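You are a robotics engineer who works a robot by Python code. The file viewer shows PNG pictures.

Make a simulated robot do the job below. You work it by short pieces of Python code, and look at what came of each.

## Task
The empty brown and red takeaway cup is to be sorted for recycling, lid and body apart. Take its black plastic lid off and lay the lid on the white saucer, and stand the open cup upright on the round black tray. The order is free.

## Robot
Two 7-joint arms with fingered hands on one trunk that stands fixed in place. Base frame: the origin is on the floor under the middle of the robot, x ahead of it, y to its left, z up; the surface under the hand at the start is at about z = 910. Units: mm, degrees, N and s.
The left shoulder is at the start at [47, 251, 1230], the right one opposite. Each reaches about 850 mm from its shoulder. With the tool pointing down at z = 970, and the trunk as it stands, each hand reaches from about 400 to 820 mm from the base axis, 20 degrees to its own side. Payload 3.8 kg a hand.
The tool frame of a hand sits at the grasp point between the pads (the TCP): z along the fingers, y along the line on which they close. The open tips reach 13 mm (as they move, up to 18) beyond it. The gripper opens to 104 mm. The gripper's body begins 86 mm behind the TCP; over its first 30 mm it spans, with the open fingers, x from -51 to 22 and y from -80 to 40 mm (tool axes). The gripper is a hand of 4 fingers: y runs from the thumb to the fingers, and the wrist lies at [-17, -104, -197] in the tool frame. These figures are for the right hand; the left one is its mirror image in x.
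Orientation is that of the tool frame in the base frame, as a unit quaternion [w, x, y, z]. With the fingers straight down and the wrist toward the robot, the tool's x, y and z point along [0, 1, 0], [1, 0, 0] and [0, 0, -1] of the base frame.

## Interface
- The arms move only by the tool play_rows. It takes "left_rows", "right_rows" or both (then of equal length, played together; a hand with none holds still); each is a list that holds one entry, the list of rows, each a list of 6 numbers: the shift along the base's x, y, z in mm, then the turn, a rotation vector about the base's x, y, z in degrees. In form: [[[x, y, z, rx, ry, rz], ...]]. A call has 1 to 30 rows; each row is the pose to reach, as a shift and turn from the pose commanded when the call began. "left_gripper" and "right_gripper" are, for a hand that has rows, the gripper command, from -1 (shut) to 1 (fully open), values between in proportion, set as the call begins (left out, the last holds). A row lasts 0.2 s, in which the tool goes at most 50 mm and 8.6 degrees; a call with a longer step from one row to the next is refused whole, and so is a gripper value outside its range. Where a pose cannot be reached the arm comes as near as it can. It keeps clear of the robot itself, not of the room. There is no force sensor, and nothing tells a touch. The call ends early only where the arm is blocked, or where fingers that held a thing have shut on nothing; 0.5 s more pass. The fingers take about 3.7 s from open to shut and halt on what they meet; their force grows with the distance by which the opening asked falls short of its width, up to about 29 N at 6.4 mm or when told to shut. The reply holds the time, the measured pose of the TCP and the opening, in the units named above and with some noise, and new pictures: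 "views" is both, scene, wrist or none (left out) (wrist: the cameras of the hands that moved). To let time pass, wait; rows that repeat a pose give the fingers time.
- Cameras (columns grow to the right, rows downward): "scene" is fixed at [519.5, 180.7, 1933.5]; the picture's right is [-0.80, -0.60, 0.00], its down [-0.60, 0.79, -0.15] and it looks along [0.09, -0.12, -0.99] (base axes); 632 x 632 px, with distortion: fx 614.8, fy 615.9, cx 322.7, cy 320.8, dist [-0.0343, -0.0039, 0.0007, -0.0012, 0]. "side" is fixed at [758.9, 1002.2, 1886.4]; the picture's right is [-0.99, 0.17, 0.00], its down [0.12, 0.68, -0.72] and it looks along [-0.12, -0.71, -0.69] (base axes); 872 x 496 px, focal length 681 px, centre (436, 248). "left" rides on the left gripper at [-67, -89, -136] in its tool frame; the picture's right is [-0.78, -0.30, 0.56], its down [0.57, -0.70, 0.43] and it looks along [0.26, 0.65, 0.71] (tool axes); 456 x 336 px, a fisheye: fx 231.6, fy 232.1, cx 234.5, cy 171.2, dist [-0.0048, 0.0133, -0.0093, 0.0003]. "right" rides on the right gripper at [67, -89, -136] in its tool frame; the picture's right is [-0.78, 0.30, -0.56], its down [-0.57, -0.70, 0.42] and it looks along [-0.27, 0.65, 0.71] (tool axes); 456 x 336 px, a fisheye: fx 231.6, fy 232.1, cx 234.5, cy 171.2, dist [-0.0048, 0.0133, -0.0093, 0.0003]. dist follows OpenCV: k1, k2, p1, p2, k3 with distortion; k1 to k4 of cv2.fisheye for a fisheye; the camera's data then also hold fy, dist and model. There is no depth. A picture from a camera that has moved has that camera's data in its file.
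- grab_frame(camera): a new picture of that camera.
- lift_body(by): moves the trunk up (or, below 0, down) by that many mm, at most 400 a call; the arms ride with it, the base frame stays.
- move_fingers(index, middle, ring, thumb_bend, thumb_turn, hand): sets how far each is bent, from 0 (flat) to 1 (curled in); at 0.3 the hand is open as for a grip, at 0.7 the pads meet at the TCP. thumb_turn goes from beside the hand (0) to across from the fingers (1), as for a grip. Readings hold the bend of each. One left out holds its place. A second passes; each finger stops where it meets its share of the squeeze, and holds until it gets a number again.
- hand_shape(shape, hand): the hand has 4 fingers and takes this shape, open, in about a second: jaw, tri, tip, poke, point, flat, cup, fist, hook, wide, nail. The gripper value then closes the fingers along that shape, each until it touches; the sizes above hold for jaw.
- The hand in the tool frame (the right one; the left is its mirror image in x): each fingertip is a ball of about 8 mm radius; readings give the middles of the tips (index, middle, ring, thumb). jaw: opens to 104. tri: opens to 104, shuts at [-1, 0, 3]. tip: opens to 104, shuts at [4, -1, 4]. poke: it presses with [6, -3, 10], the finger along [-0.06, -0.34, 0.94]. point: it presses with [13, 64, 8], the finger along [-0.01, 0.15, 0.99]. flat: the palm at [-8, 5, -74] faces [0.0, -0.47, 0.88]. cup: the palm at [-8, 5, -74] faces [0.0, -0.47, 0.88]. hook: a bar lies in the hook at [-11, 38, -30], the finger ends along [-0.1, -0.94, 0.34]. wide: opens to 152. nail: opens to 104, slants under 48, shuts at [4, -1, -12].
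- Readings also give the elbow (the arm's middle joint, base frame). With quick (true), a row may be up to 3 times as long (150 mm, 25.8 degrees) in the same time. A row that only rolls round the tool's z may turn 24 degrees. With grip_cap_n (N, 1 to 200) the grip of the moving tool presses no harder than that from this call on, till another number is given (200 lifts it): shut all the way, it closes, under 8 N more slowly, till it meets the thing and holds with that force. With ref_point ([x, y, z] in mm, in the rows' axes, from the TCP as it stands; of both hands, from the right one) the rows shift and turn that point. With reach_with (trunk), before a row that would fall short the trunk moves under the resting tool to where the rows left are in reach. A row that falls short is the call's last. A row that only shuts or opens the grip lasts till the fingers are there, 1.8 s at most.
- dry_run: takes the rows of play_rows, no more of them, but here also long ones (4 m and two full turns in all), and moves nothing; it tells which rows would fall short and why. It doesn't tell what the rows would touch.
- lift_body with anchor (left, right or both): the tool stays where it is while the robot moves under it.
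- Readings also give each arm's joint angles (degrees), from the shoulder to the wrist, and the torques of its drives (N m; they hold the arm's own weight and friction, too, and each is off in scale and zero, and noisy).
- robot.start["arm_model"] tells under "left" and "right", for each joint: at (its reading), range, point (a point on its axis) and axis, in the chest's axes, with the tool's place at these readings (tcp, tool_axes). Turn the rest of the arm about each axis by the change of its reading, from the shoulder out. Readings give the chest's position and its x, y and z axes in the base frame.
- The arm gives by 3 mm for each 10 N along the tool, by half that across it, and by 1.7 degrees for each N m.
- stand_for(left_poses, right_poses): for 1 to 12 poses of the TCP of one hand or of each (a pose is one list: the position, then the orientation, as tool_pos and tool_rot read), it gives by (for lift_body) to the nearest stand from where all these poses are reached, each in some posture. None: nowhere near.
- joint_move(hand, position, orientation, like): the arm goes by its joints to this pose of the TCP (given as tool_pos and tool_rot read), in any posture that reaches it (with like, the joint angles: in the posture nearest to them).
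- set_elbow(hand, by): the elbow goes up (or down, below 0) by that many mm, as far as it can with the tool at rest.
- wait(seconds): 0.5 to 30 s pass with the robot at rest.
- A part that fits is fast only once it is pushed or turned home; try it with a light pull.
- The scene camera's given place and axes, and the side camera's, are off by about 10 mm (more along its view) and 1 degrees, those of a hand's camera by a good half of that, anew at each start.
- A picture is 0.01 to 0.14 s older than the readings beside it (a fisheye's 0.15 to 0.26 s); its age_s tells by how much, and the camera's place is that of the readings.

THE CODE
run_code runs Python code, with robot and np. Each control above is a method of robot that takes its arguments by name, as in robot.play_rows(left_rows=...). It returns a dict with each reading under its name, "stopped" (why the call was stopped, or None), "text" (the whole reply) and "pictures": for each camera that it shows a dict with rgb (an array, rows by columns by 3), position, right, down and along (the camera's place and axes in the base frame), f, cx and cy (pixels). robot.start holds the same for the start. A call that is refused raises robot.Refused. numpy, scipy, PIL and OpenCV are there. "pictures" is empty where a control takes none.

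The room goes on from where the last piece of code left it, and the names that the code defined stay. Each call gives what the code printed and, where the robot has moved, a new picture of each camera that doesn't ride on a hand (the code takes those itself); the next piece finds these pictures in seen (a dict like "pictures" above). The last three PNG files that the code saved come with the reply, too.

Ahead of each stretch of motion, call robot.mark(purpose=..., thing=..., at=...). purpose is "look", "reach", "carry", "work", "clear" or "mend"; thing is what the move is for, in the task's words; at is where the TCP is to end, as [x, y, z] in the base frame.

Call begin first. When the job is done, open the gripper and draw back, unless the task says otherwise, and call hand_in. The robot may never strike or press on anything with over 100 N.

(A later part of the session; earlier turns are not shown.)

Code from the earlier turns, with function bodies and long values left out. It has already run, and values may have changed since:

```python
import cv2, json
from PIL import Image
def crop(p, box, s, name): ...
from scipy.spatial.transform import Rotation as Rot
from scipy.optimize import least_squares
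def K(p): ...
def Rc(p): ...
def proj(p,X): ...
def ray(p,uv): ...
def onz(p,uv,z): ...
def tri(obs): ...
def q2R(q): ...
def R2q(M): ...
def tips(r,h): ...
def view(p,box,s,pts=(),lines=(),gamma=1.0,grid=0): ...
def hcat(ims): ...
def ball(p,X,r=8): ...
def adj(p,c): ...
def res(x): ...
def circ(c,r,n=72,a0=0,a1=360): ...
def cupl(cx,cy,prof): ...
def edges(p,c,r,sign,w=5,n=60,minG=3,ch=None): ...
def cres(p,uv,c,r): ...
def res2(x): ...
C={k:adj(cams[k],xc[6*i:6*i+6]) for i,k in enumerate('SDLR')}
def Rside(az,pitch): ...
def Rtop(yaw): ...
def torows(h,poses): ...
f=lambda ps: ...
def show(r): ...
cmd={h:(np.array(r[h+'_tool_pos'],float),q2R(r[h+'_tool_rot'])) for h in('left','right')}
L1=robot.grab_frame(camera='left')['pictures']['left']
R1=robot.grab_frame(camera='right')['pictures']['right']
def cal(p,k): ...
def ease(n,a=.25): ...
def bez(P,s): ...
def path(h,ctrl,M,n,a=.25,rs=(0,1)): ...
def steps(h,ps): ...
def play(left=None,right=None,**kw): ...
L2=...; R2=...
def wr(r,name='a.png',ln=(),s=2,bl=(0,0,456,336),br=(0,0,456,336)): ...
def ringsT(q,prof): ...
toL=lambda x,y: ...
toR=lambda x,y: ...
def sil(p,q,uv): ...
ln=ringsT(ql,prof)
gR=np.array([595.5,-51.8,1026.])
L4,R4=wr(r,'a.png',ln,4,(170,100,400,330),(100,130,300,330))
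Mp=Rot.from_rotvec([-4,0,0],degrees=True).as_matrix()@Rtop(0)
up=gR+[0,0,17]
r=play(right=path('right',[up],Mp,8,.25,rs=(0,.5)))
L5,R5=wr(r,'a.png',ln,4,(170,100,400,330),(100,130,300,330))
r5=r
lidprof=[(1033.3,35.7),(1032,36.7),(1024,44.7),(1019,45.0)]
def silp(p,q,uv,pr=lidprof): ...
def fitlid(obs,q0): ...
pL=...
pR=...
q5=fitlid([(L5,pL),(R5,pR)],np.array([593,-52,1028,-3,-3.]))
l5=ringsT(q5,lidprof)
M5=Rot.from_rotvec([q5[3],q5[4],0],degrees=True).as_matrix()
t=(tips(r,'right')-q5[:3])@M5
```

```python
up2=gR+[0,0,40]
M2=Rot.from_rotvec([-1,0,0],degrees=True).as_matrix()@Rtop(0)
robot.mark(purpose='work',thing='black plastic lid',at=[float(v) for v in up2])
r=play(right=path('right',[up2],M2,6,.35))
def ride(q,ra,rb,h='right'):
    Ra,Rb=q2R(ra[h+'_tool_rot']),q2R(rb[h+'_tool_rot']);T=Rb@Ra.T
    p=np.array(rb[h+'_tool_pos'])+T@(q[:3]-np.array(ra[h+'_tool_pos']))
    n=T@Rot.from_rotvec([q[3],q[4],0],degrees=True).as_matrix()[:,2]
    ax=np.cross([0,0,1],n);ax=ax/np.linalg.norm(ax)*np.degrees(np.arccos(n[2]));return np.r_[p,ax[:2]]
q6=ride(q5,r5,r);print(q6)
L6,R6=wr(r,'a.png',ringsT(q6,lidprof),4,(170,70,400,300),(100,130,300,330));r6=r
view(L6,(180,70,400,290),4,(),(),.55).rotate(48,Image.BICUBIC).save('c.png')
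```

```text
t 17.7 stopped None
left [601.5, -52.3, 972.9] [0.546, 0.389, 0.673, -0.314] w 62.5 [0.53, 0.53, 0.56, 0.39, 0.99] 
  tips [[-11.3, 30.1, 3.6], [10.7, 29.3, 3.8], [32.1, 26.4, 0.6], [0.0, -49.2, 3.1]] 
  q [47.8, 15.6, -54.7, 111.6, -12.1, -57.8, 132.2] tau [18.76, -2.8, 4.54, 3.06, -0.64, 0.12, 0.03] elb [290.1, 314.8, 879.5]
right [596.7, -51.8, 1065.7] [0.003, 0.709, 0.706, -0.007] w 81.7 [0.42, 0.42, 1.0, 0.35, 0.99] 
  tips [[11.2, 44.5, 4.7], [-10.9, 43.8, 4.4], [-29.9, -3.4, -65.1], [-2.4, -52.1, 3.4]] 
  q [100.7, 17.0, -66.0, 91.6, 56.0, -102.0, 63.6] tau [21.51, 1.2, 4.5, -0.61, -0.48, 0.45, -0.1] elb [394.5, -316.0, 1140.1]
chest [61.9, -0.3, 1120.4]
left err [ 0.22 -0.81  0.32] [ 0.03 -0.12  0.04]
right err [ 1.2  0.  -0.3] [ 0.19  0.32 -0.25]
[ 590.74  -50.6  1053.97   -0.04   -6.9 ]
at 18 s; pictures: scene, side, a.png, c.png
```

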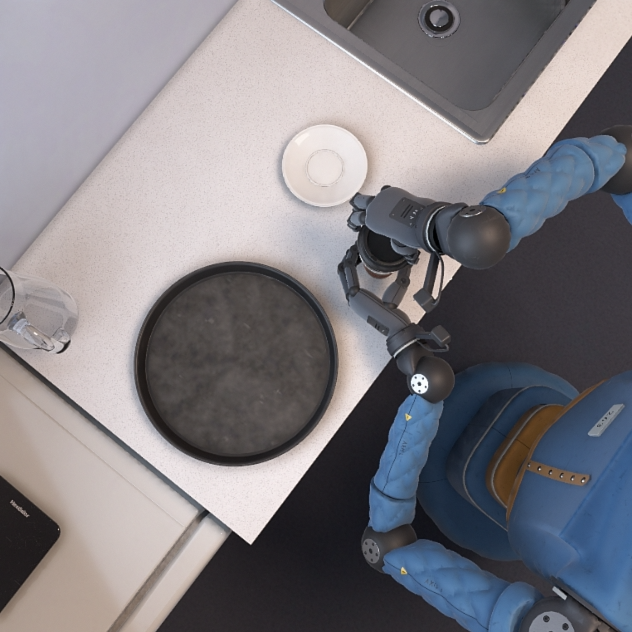

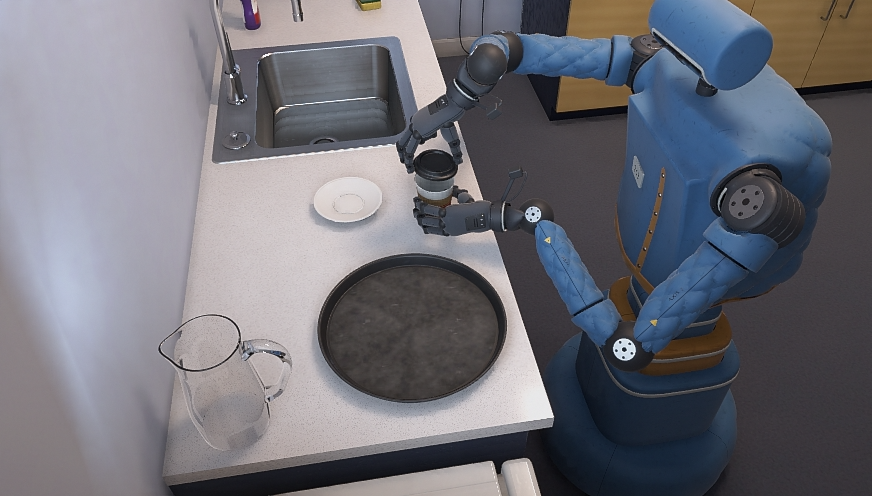

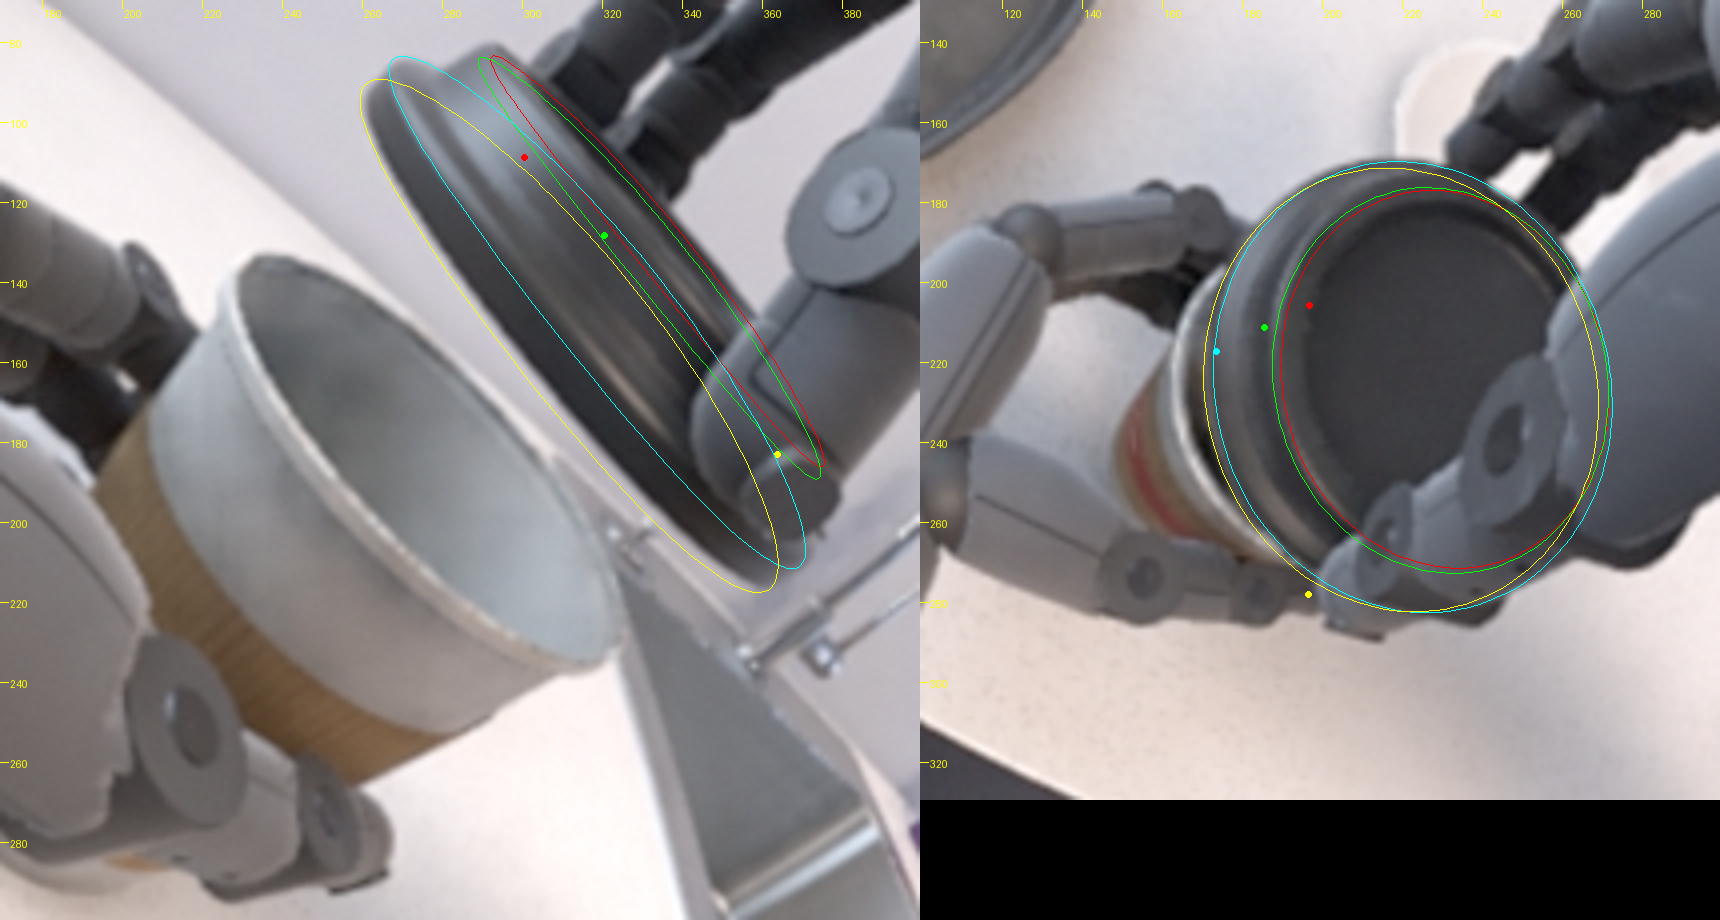

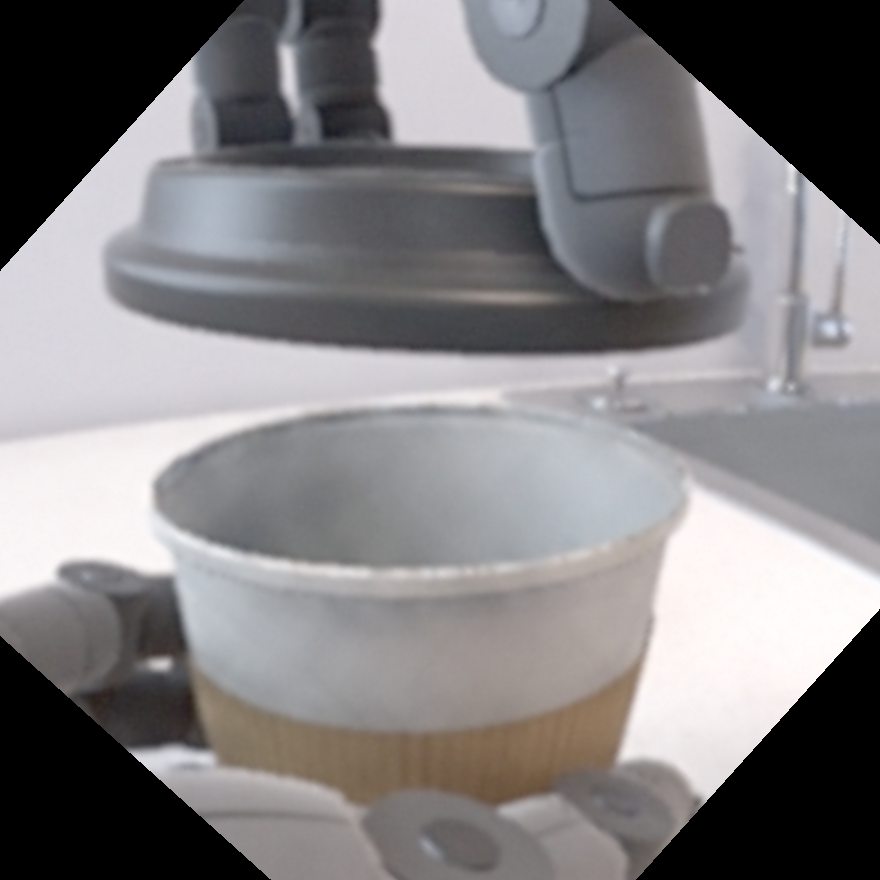

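```python
L1c,R1c,L2c,R2c=cal(L1,'L'),cal(R1,'R'),cal(L2,'L'),cal(R2,'R')
lt=[circ((681,230.6,933),170),circ((681,230.6,914),155),circ((681,230.6,910),155)]
a=view(L6,(0,0,200,170),5,(),lt,.5,20);b=view(L2c,(0,10,200,180),5,(),lt,.5,20)
hcat([a,b]).save('a.png')
hcat([view(R2c,(0,10,170,200),5,(),lt,.5,20),view(L1c,(170,60,360,250),5,(),lt,.5,20)]).save('b.png')
ls=[circ((770,-130,928),74),circ((770,-130,915),32)]
def enh(p):
    q=dict(p);q['rgb']=np.clip((p['rgb'].astype(float)-150)*2.4,0,255);return q
hcat([view(enh(R1c),(155,105,245,195),6,(),ls,1.5,20),view(enh(C['D']),(305,155,395,245),6,(),ls,1,20),view(enh(C['L']),(330,30,420,120),6,(),ls,1,20)]).save('c.png')
```

```text
at 18 s; pictures: a.png, b.png, c.png
```

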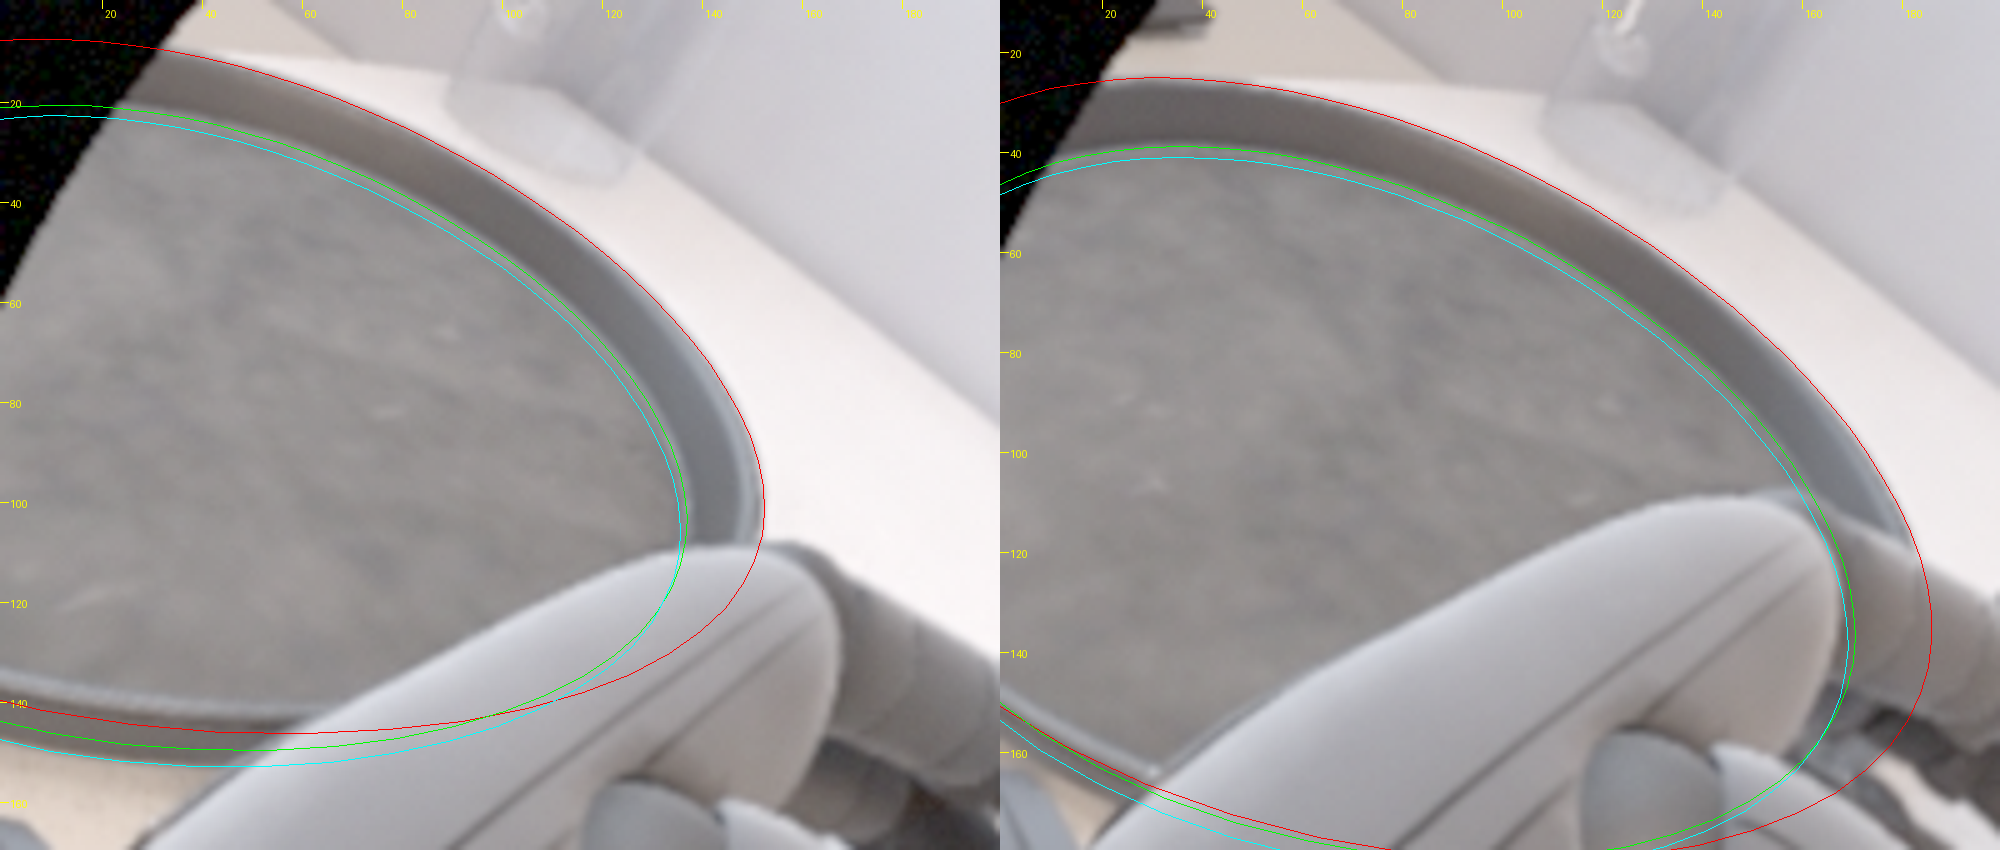

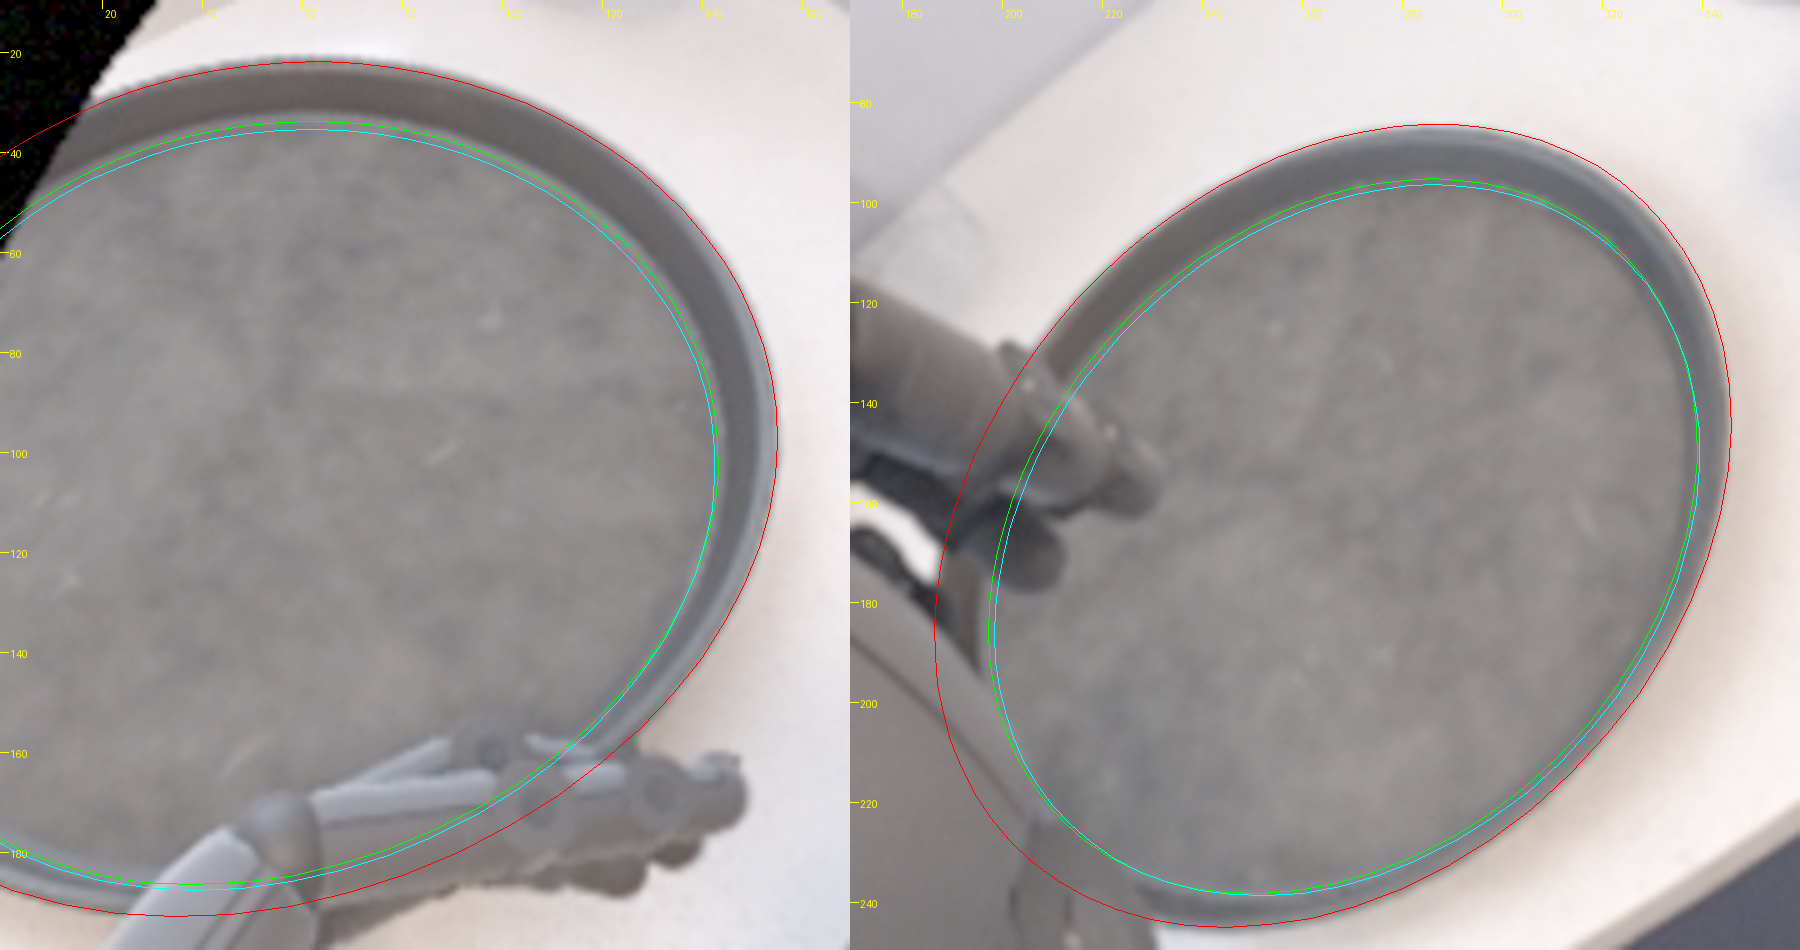

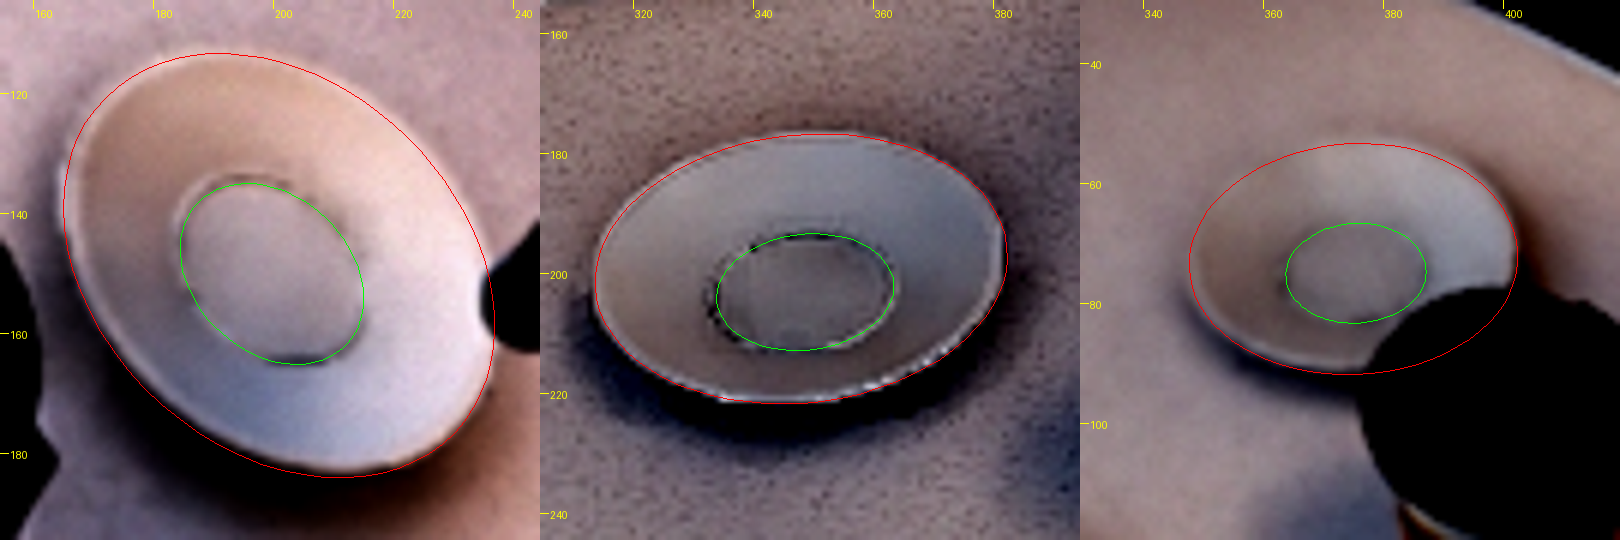

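```python
h=lambda u,v:(u-.5,v-.5)
print(tri([(L6,h(447/5,331/5)),(L2c,h(611/5,10+403/5)),(R2c,h(491/5,10+317/5)),(L1c,h(170+425/5,60+328/5)),(C['S'],h(120+274/3,110+631/3)),(C['D'],h(300+268/4,140+724/4))]))
print(tri([(L6,h(385/5,412/5)),(L2c,h(582/5,10+498/5)),(R2c,h(443/5,10+455/5)),(L1c,h(170+535/5,60+365/5)),(C['D'],h(300+378/4,140+659/4))]))
print(tri([(L6,h(85/5,598/5)),(R2c,h(240/5,10+757/5)),(L1c,h(170+738/5,60+523/5)),(C['D'],h(300+603/4,140+590/4))]))
sR=np.array([775.,-131,952]); tL=np.array([672.,222,992]); MT=Rside(-42,12)
N=20
rp_=path('right',[(690,-90,1075),(775,-131,1050),sR],M2,16,.3);rp_+= [rp_[-1]]*(N-16)
p0=cmd['left'][0]
lp_=[cmd['left']]*5+path('left',[p0+[0,0,70],p0+[5,50,70],tL+[0,0,70],tL],MT,N-5,.3,rs=(.2,.9))
for (a,_),(b,_) in zip(lp_,rp_): print(a,b,'cup-to-rim',np.round(np.hypot(a[0]-9-681,a[1]-231)-170),'cup bottom',np.round(a[2]-63),'sep',np.round(np.hypot(*(a-b)[:2])))
print(steps('left',lp_),steps('right',rp_))
print(robot.dry_run(left_rows=torows('left',lp_+[(tL-[0,0,16],MT)]),right_rows=torows('right',rp_+[(sR-[0,0,17],M2)]))['text'])
```

```text
(array([761.23, 203.12, 914.94]), [array([0.4, 0.1]), array([ 0. , -0.6]), array([-0.1,  0.7]), array([ 0.4, -0.4]), array([-0.8,  0.6]), array([0.4, 0.2])])
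(array([706.66, 173.43, 913.91]), [array([0.6, 0.3]), array([-0.1, -0.4]), array([-0.5, -0.2]), array([ 0.4, -0.8]), array([0.4, 0.7])])
(array([593.64, 148.14, 914.12]), [array([1.5, 0.4]), array([ 0. , -0.4]), array([-0.2, -0.2]), array([1. , 0.3])])
[601.28 -51.49 972.58] [ 596.5   -52.2  1066.09] cup-to-rim 126.0 cup bottom 910.0 sep 5.0
[601.28 -51.49 972.58] [ 602.48  -54.63 1066.6 ] cup-to-rim 126.0 cup bottom 910.0 sep 3.0
[601.28 -51.49 972.58] [ 615.79  -60.1  1067.4 ] cup-to-rim 126.0 cup bottom 910.0 sep 17.0
[601.28 -51.49 972.58] [ 635.78  -68.46 1067.65] cup-to-rim 126.0 cup bottom 910.0 sep 38.0
[601.28 -51.49 972.58] [ 658.92  -78.35 1066.27] cup-to-rim 126.0 cup bottom 910.0 sep 64.0
[601.28 -51.49 973.76] [ 681.26  -88.09 1062.83] cup-to-rim 126.0 cup bottom 911.0 sep 88.0
[601.31 -51.22 980.47] [ 701.98  -97.29 1057.15] cup-to-rim 126.0 cup bottom 917.0 sep 111.0
[601.62 -49.06 993.54] [ 720.76 -105.76 1049.09] cup-to-rim 124.0 cup bottom 931.0 sep 132.0
[ 603.03  -41.16 1009.24] [ 737.28 -113.31 1038.46] cup-to-rim 116.0 cup bottom 946.0 sep 152.0
[ 606.5   -24.41 1022.64] [ 751.21 -119.77 1025.11] cup-to-rim 99.0 cup bottom 960.0 sep 173.0
[ 612.32    0.92 1032.11] [ 762.24 -124.94 1008.86] cup-to-rim 73.0 cup bottom 969.0 sep 196.0
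[ 620.46   33.97 1038.12] [ 769.91 -128.57  989.99] cup-to-rim 39.0 cup bottom 975.0 sep 221.0
[ 630.54   72.94 1040.88] [ 773.72 -130.38  971.97] cup-to-rim -1.0 cup bottom 978.0 sep 249.0
[ 641.82  114.99 1040.17] [ 774.85 -130.93  959.05] cup-to-rim -44.0 cup bottom 977.0 sep 280.0
[ 653.22  156.24 1035.39] [ 775.   -131.    953.01] cup-to-rim -87.0 cup bottom 972.0 sep 312.0
[ 663.23  191.63 1025.65] [ 775. -131.  952.] cup-to-rim -122.0 cup bottom 963.0 sep 341.0
[ 669.49  213.38 1012.06] [ 775. -131.  952.] cup-to-rim -143.0 cup bottom 949.0 sep 360.0
[671.68 220.9  999.71] [ 775. -131.  952.] cup-to-rim -149.0 cup bottom 937.0 sep 367.0
[671.99 221.98 993.15] [ 775. -131.  952.] cup-to-rim -150.0 cup bottom 930.0 sep 368.0
[672. 222. 992.] [ 775. -131.  952.] cup-to-rim -150.0 cup bottom 929.0 sep 368.0
(np.float64(43.5409053639128), np.float64(2.4489795918367436)) (np.float64(25.205480500308376), np.float64(1.9083468804851204e-14))
every row is in reach
left fingertips at the last pose, as now bent (base frame): [[697.0, 241.0, 985.0], [693.0, 243.0, 965.0], [685.0, 246.0, 945.0], [642.0, 184.0, 976.0]]
right fingertips at the last pose, as now bent (base frame): [[820.0, -119.0, 931.0], [820.0, -141.0, 931.0], [772.0, -159.0, 1000.0], [724.0, -132.0, 932.0]]
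at 18 s; pictures: scene, side
```

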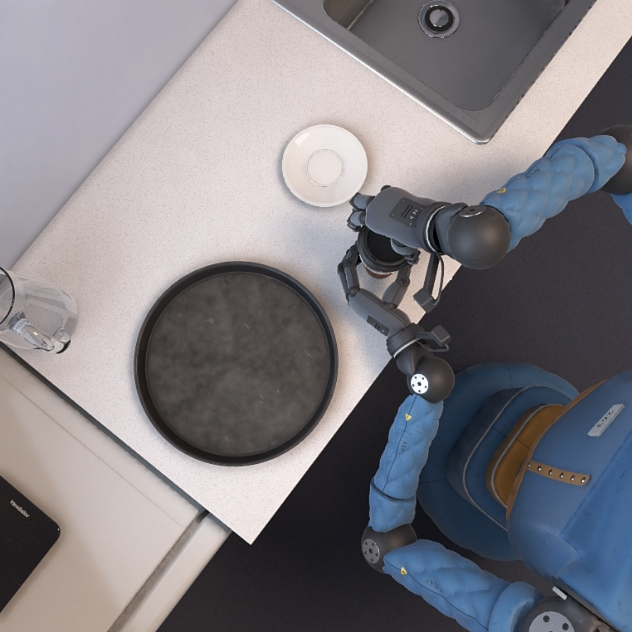

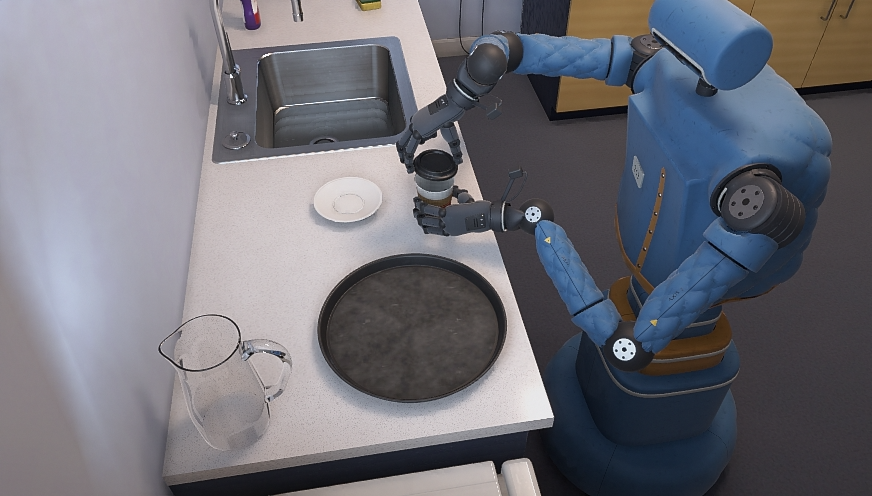

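```python
robot.mark(purpose='carry',thing='black plastic lid to the white saucer, open cup to the round black tray',at=[float(v) for v in sR])
r=play(lp_,rp_);r7=r
q7=ride(q6+[0,0,.8,0,0],r6,r);print('lid',q7)
qc=np.array([593,-52,1020.3,-.4,-.6]);cprof=[(1024,42),(997,38.2),(909,27)]
qc7=ride(qc,r6,r,'left');print('cup',qc7)
lns=ringsT(q7,lidprof)+ls+ringsT(qc7,cprof)
L7,R7=wr(r,'a.png',lns,4,(120,100,350,330),(130,120,330,330))
D7=cal(robot.grab_frame(camera='side')['pictures']['side'],'D');S7=cal(robot.grab_frame(camera='scene')['pictures']['scene'],'S')
hcat([view(D7,(300,150,400,240),8,tips(r,'right'),ringsT(q7,lidprof)+ls,.8,20),view(D7,(370,245,470,345),8,(),ringsT(qc7,cprof),.7,20)]).save('b.png')
hcat([view(L6,(120,100,350,330),4,(),ringsT(qc,cprof),.7,20),view(S7,(270,110,380,220),8,(),ringsT(q7,lidprof)+ls,.8,20)]).save('c.png')
```

```text
t 22.8 stopped None
left [673.6, 222.8, 992.0] [0.588, 0.276, 0.727, -0.224] w 61.7 [0.53, 0.53, 0.56, 0.4, 0.99] 
  tips [[-11.3, 30.1, 3.6], [10.7, 29.3, 3.8], [32.3, 26.1, 1.3], [0.5, -47.9, 2.6]] 
  q [42.0, 42.1, -34.1, 113.9, 0.4, -50.9, 133.7] tau [19.2, 2.09, 6.31, 2.72, -0.85, 0.22, 0.03] elb [233.8, 452.5, 923.7]
right [776.1, -131.0, 951.5] [0.006, 0.708, 0.706, -0.005] w 80.8 [0.42, 0.42, 1.0, 0.36, 0.99] 
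  tips [[11.2, 44.5, 4.7], [-10.9, 43.8, 4.4], [-29.9, -3.4, -65.1], [0.3, -52.9, 2.9]] 
  q [94.4, 8.6, -67.5, 42.4, 50.4, -69.5, 32.5] tau [25.83, 1.52, 2.98, 2.82, -0.09, 0.67, -0.07] elb [398.7, -272.2, 1107.0]
chest [62.3, 0.9, 1121.0]
left err [1.6 0.8 0. ] [-0.02  0.08  0.37]
right err [ 1.1  0.  -0.5] [ 0.11 -0.08 -0.16]
lid [ 770.22 -129.83  940.53   -0.11   -7.3 ]
cup [ 665.59  220.49 1039.43   -0.28   -0.51]
at 23 s; pictures: scene, side, a.png, b.png, c.png
```

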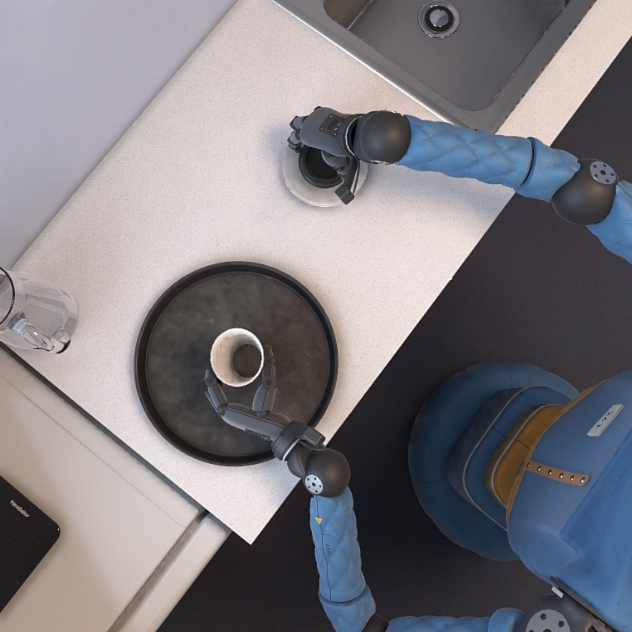

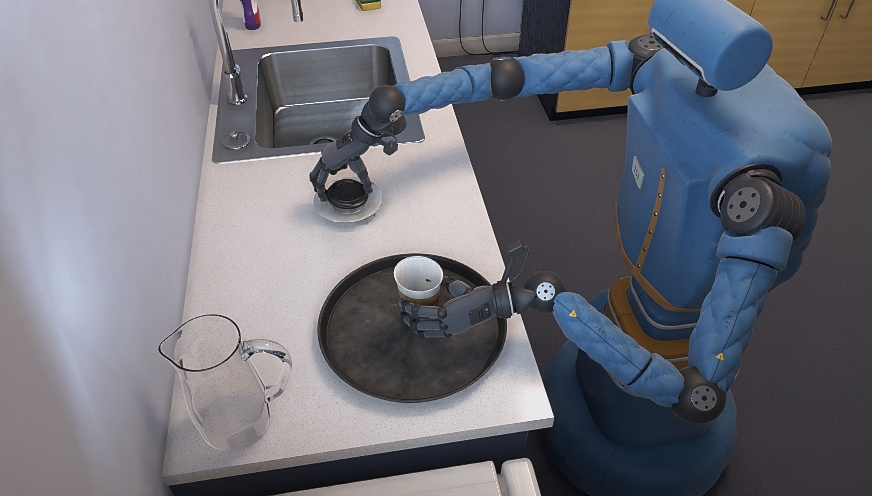

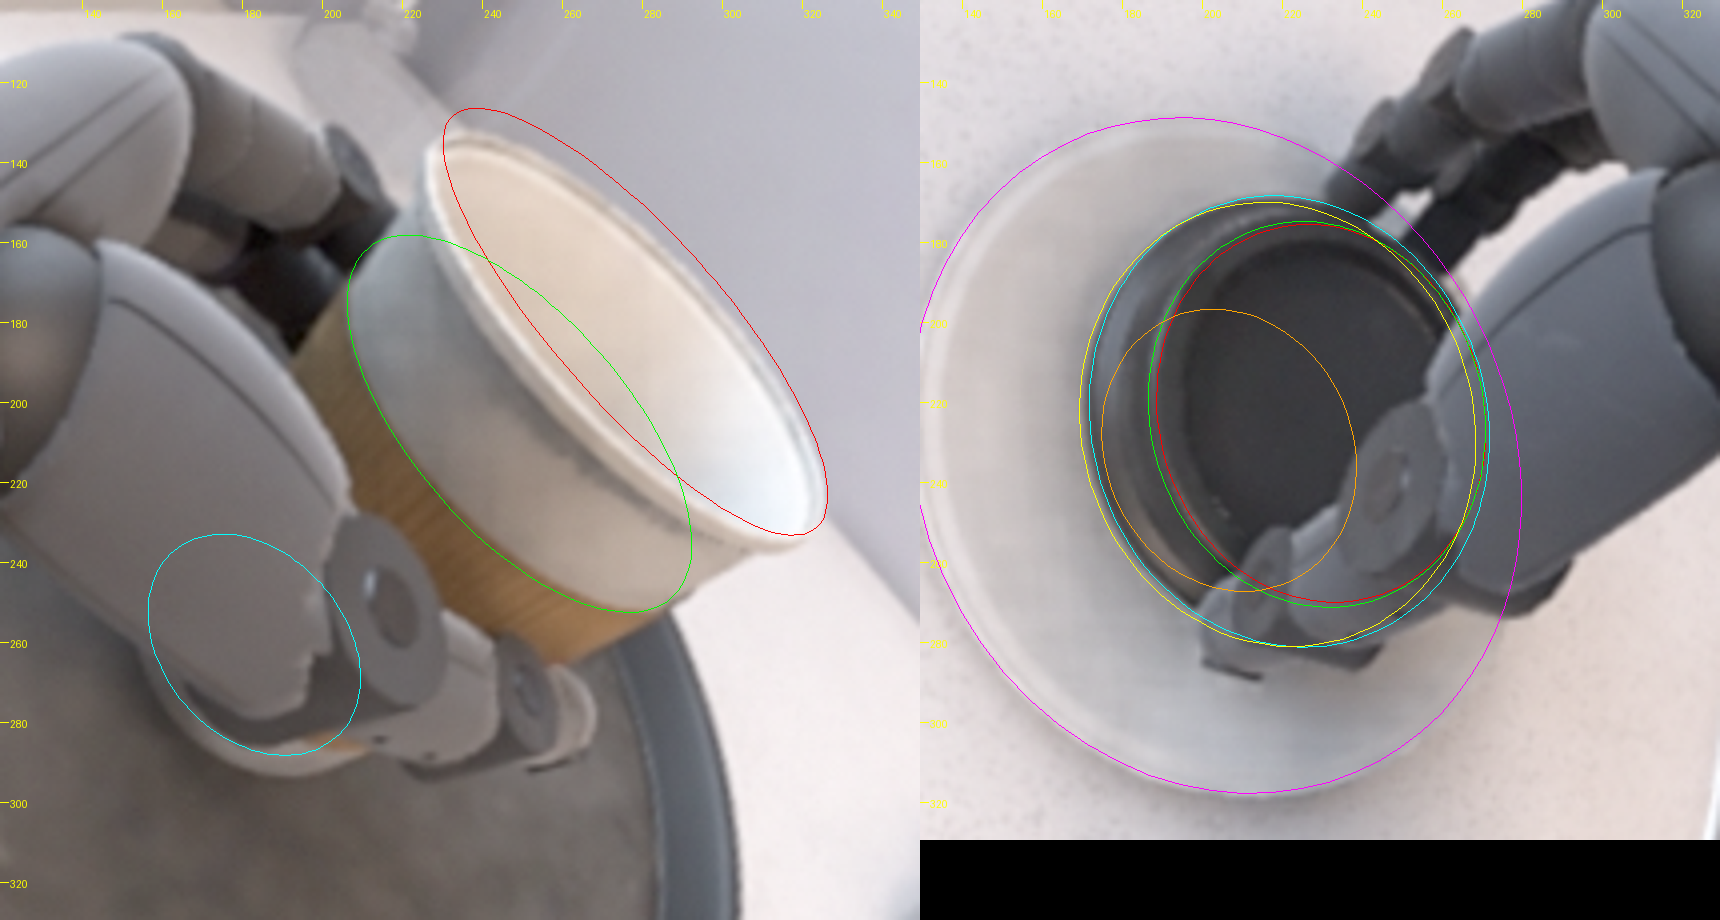

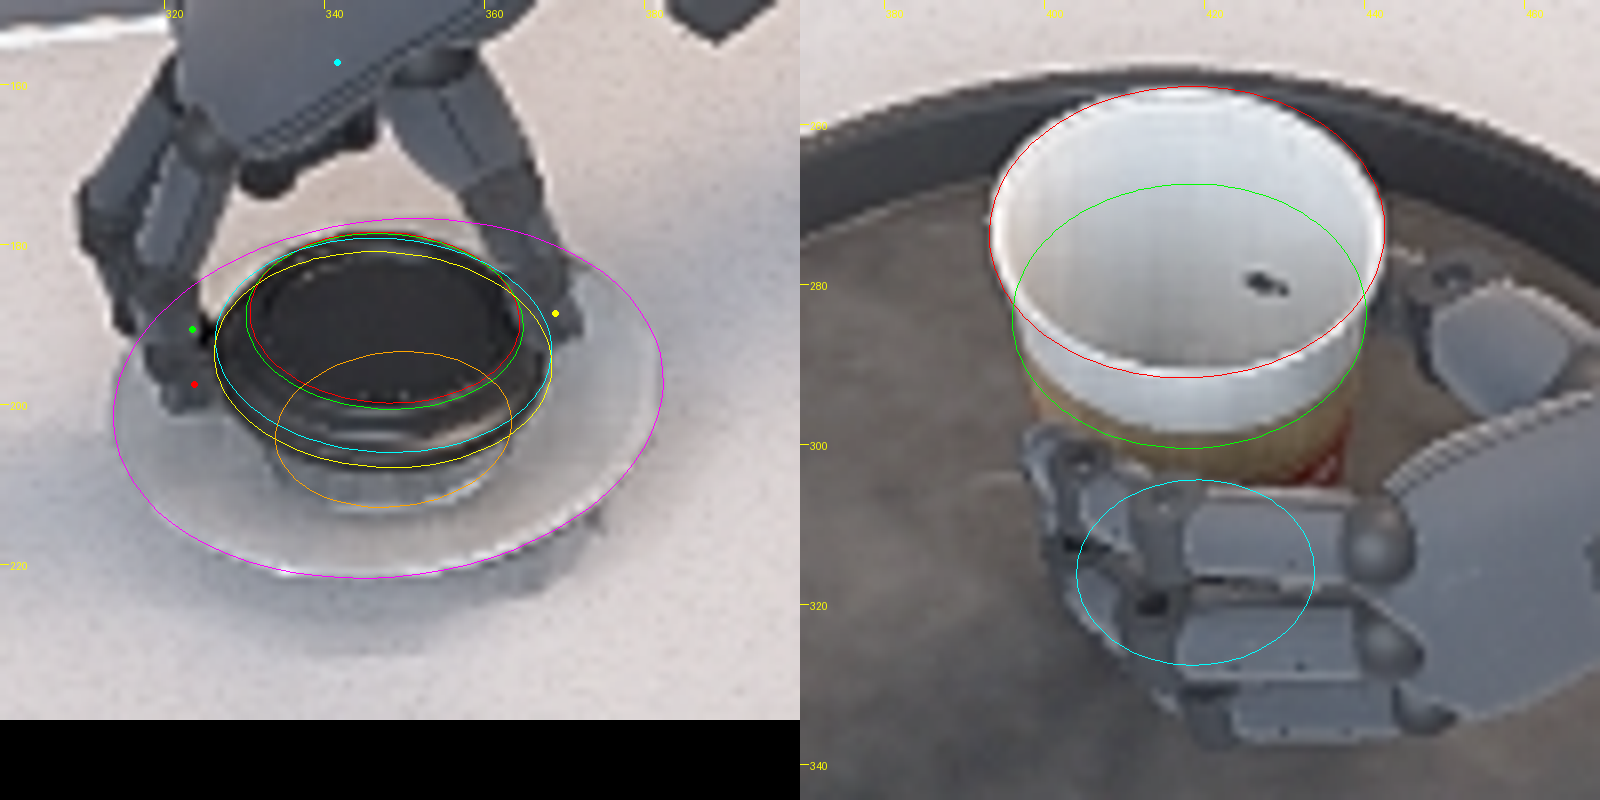

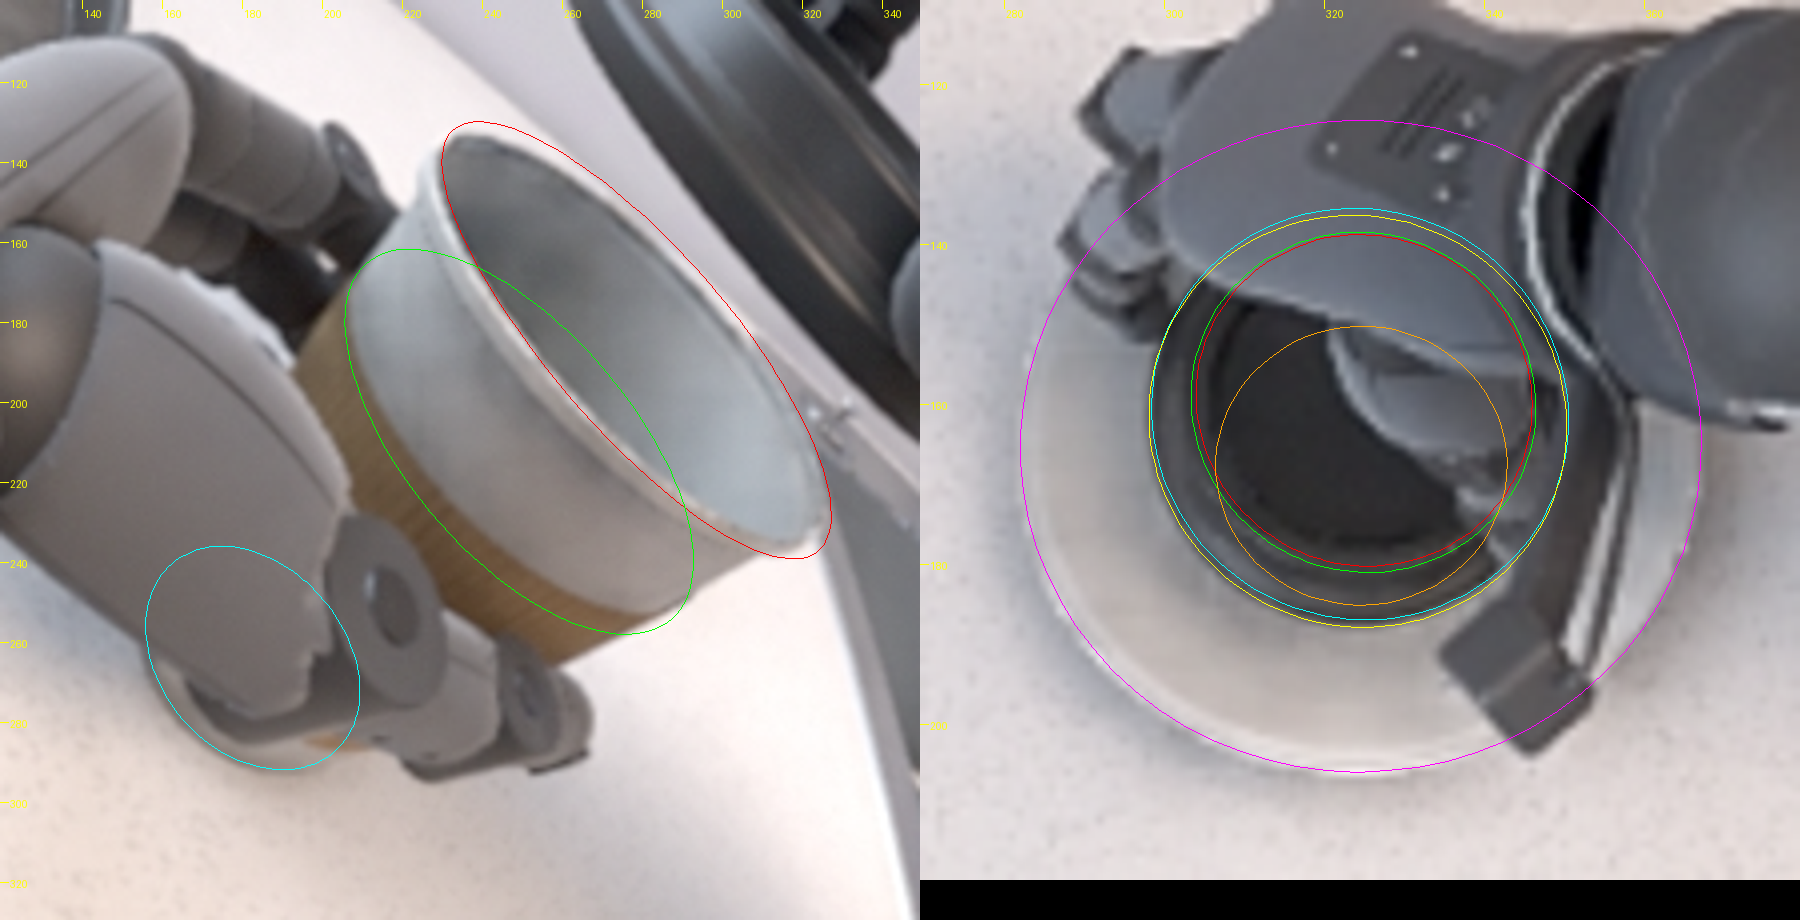

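```python
dR=np.array([773.,-131,936.3]);dL=np.array([672.,222,976.3])
robot.mark(purpose='carry',thing='black plastic lid onto the white saucer, open cup onto the round black tray',at=[float(v) for v in dR])
r=play(path('left',[dL],MT,5,.4),path('right',[dR],M2,5,.4))
q8=ride(q7,r7,r);print(q8)
lns=ringsT(q8,lidprof)+ls+ringsT(ride(qc,r6,r,'left'),cprof)
L8,R8=wr(r,'a.png',lns,4,(120,100,350,330),(130,120,330,330));r8=r
D8=cal(robot.grab_frame(camera='side')['pictures']['side'],'D')
view(D8,(300,150,400,240),9,tips(r,'right'),(),.8,20).save('b.png')
```

```text
t 24.3 stopped None
left [671.7, 222.3, 976.8] [0.588, 0.276, 0.727, -0.224] w 61.6 [0.53, 0.53, 0.56, 0.4, 0.99] 
  tips [[-11.3, 30.1, 3.6], [10.7, 29.3, 3.8], [32.7, 26.8, 0.6], [0.5, -47.9, 2.6]] 
  q [39.8, 41.3, -33.7, 112.9, -1.8, -49.0, 134.3] tau [18.55, 1.98, 5.54, 2.29, -0.66, 0.05, -0.07] elb [228.1, 451.3, 912.0]
right [772.7, -129.7, 938.9] [0.005, 0.707, 0.707, -0.007] w 80.9 [0.42, 0.42, 1.0, 0.36, 0.99] 
  tips [[11.2, 44.5, 4.7], [-10.9, 43.8, 4.4], [-29.9, -3.4, -65.1], [-1.6, -51.6, 3.2]] 
  q [92.8, 9.2, -67.6, 43.6, 49.7, -68.9, 33.3] tau [23.48, 1.35, 2.48, 1.47, -0.06, 0.2, -0.17] elb [398.2, -275.4, 1099.3]
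chest [62.4, 1.1, 1119.9]
left err [-0.3  0.3  0.5] [-0.02  0.08  0.37]
right err [-0.3  1.3  2.6] [ 0.03  0.16 -0.  ]
[ 766.77 -128.56  927.95   -0.17   -7.06]
at 24 s; pictures: scene, side, a.png, b.png
```

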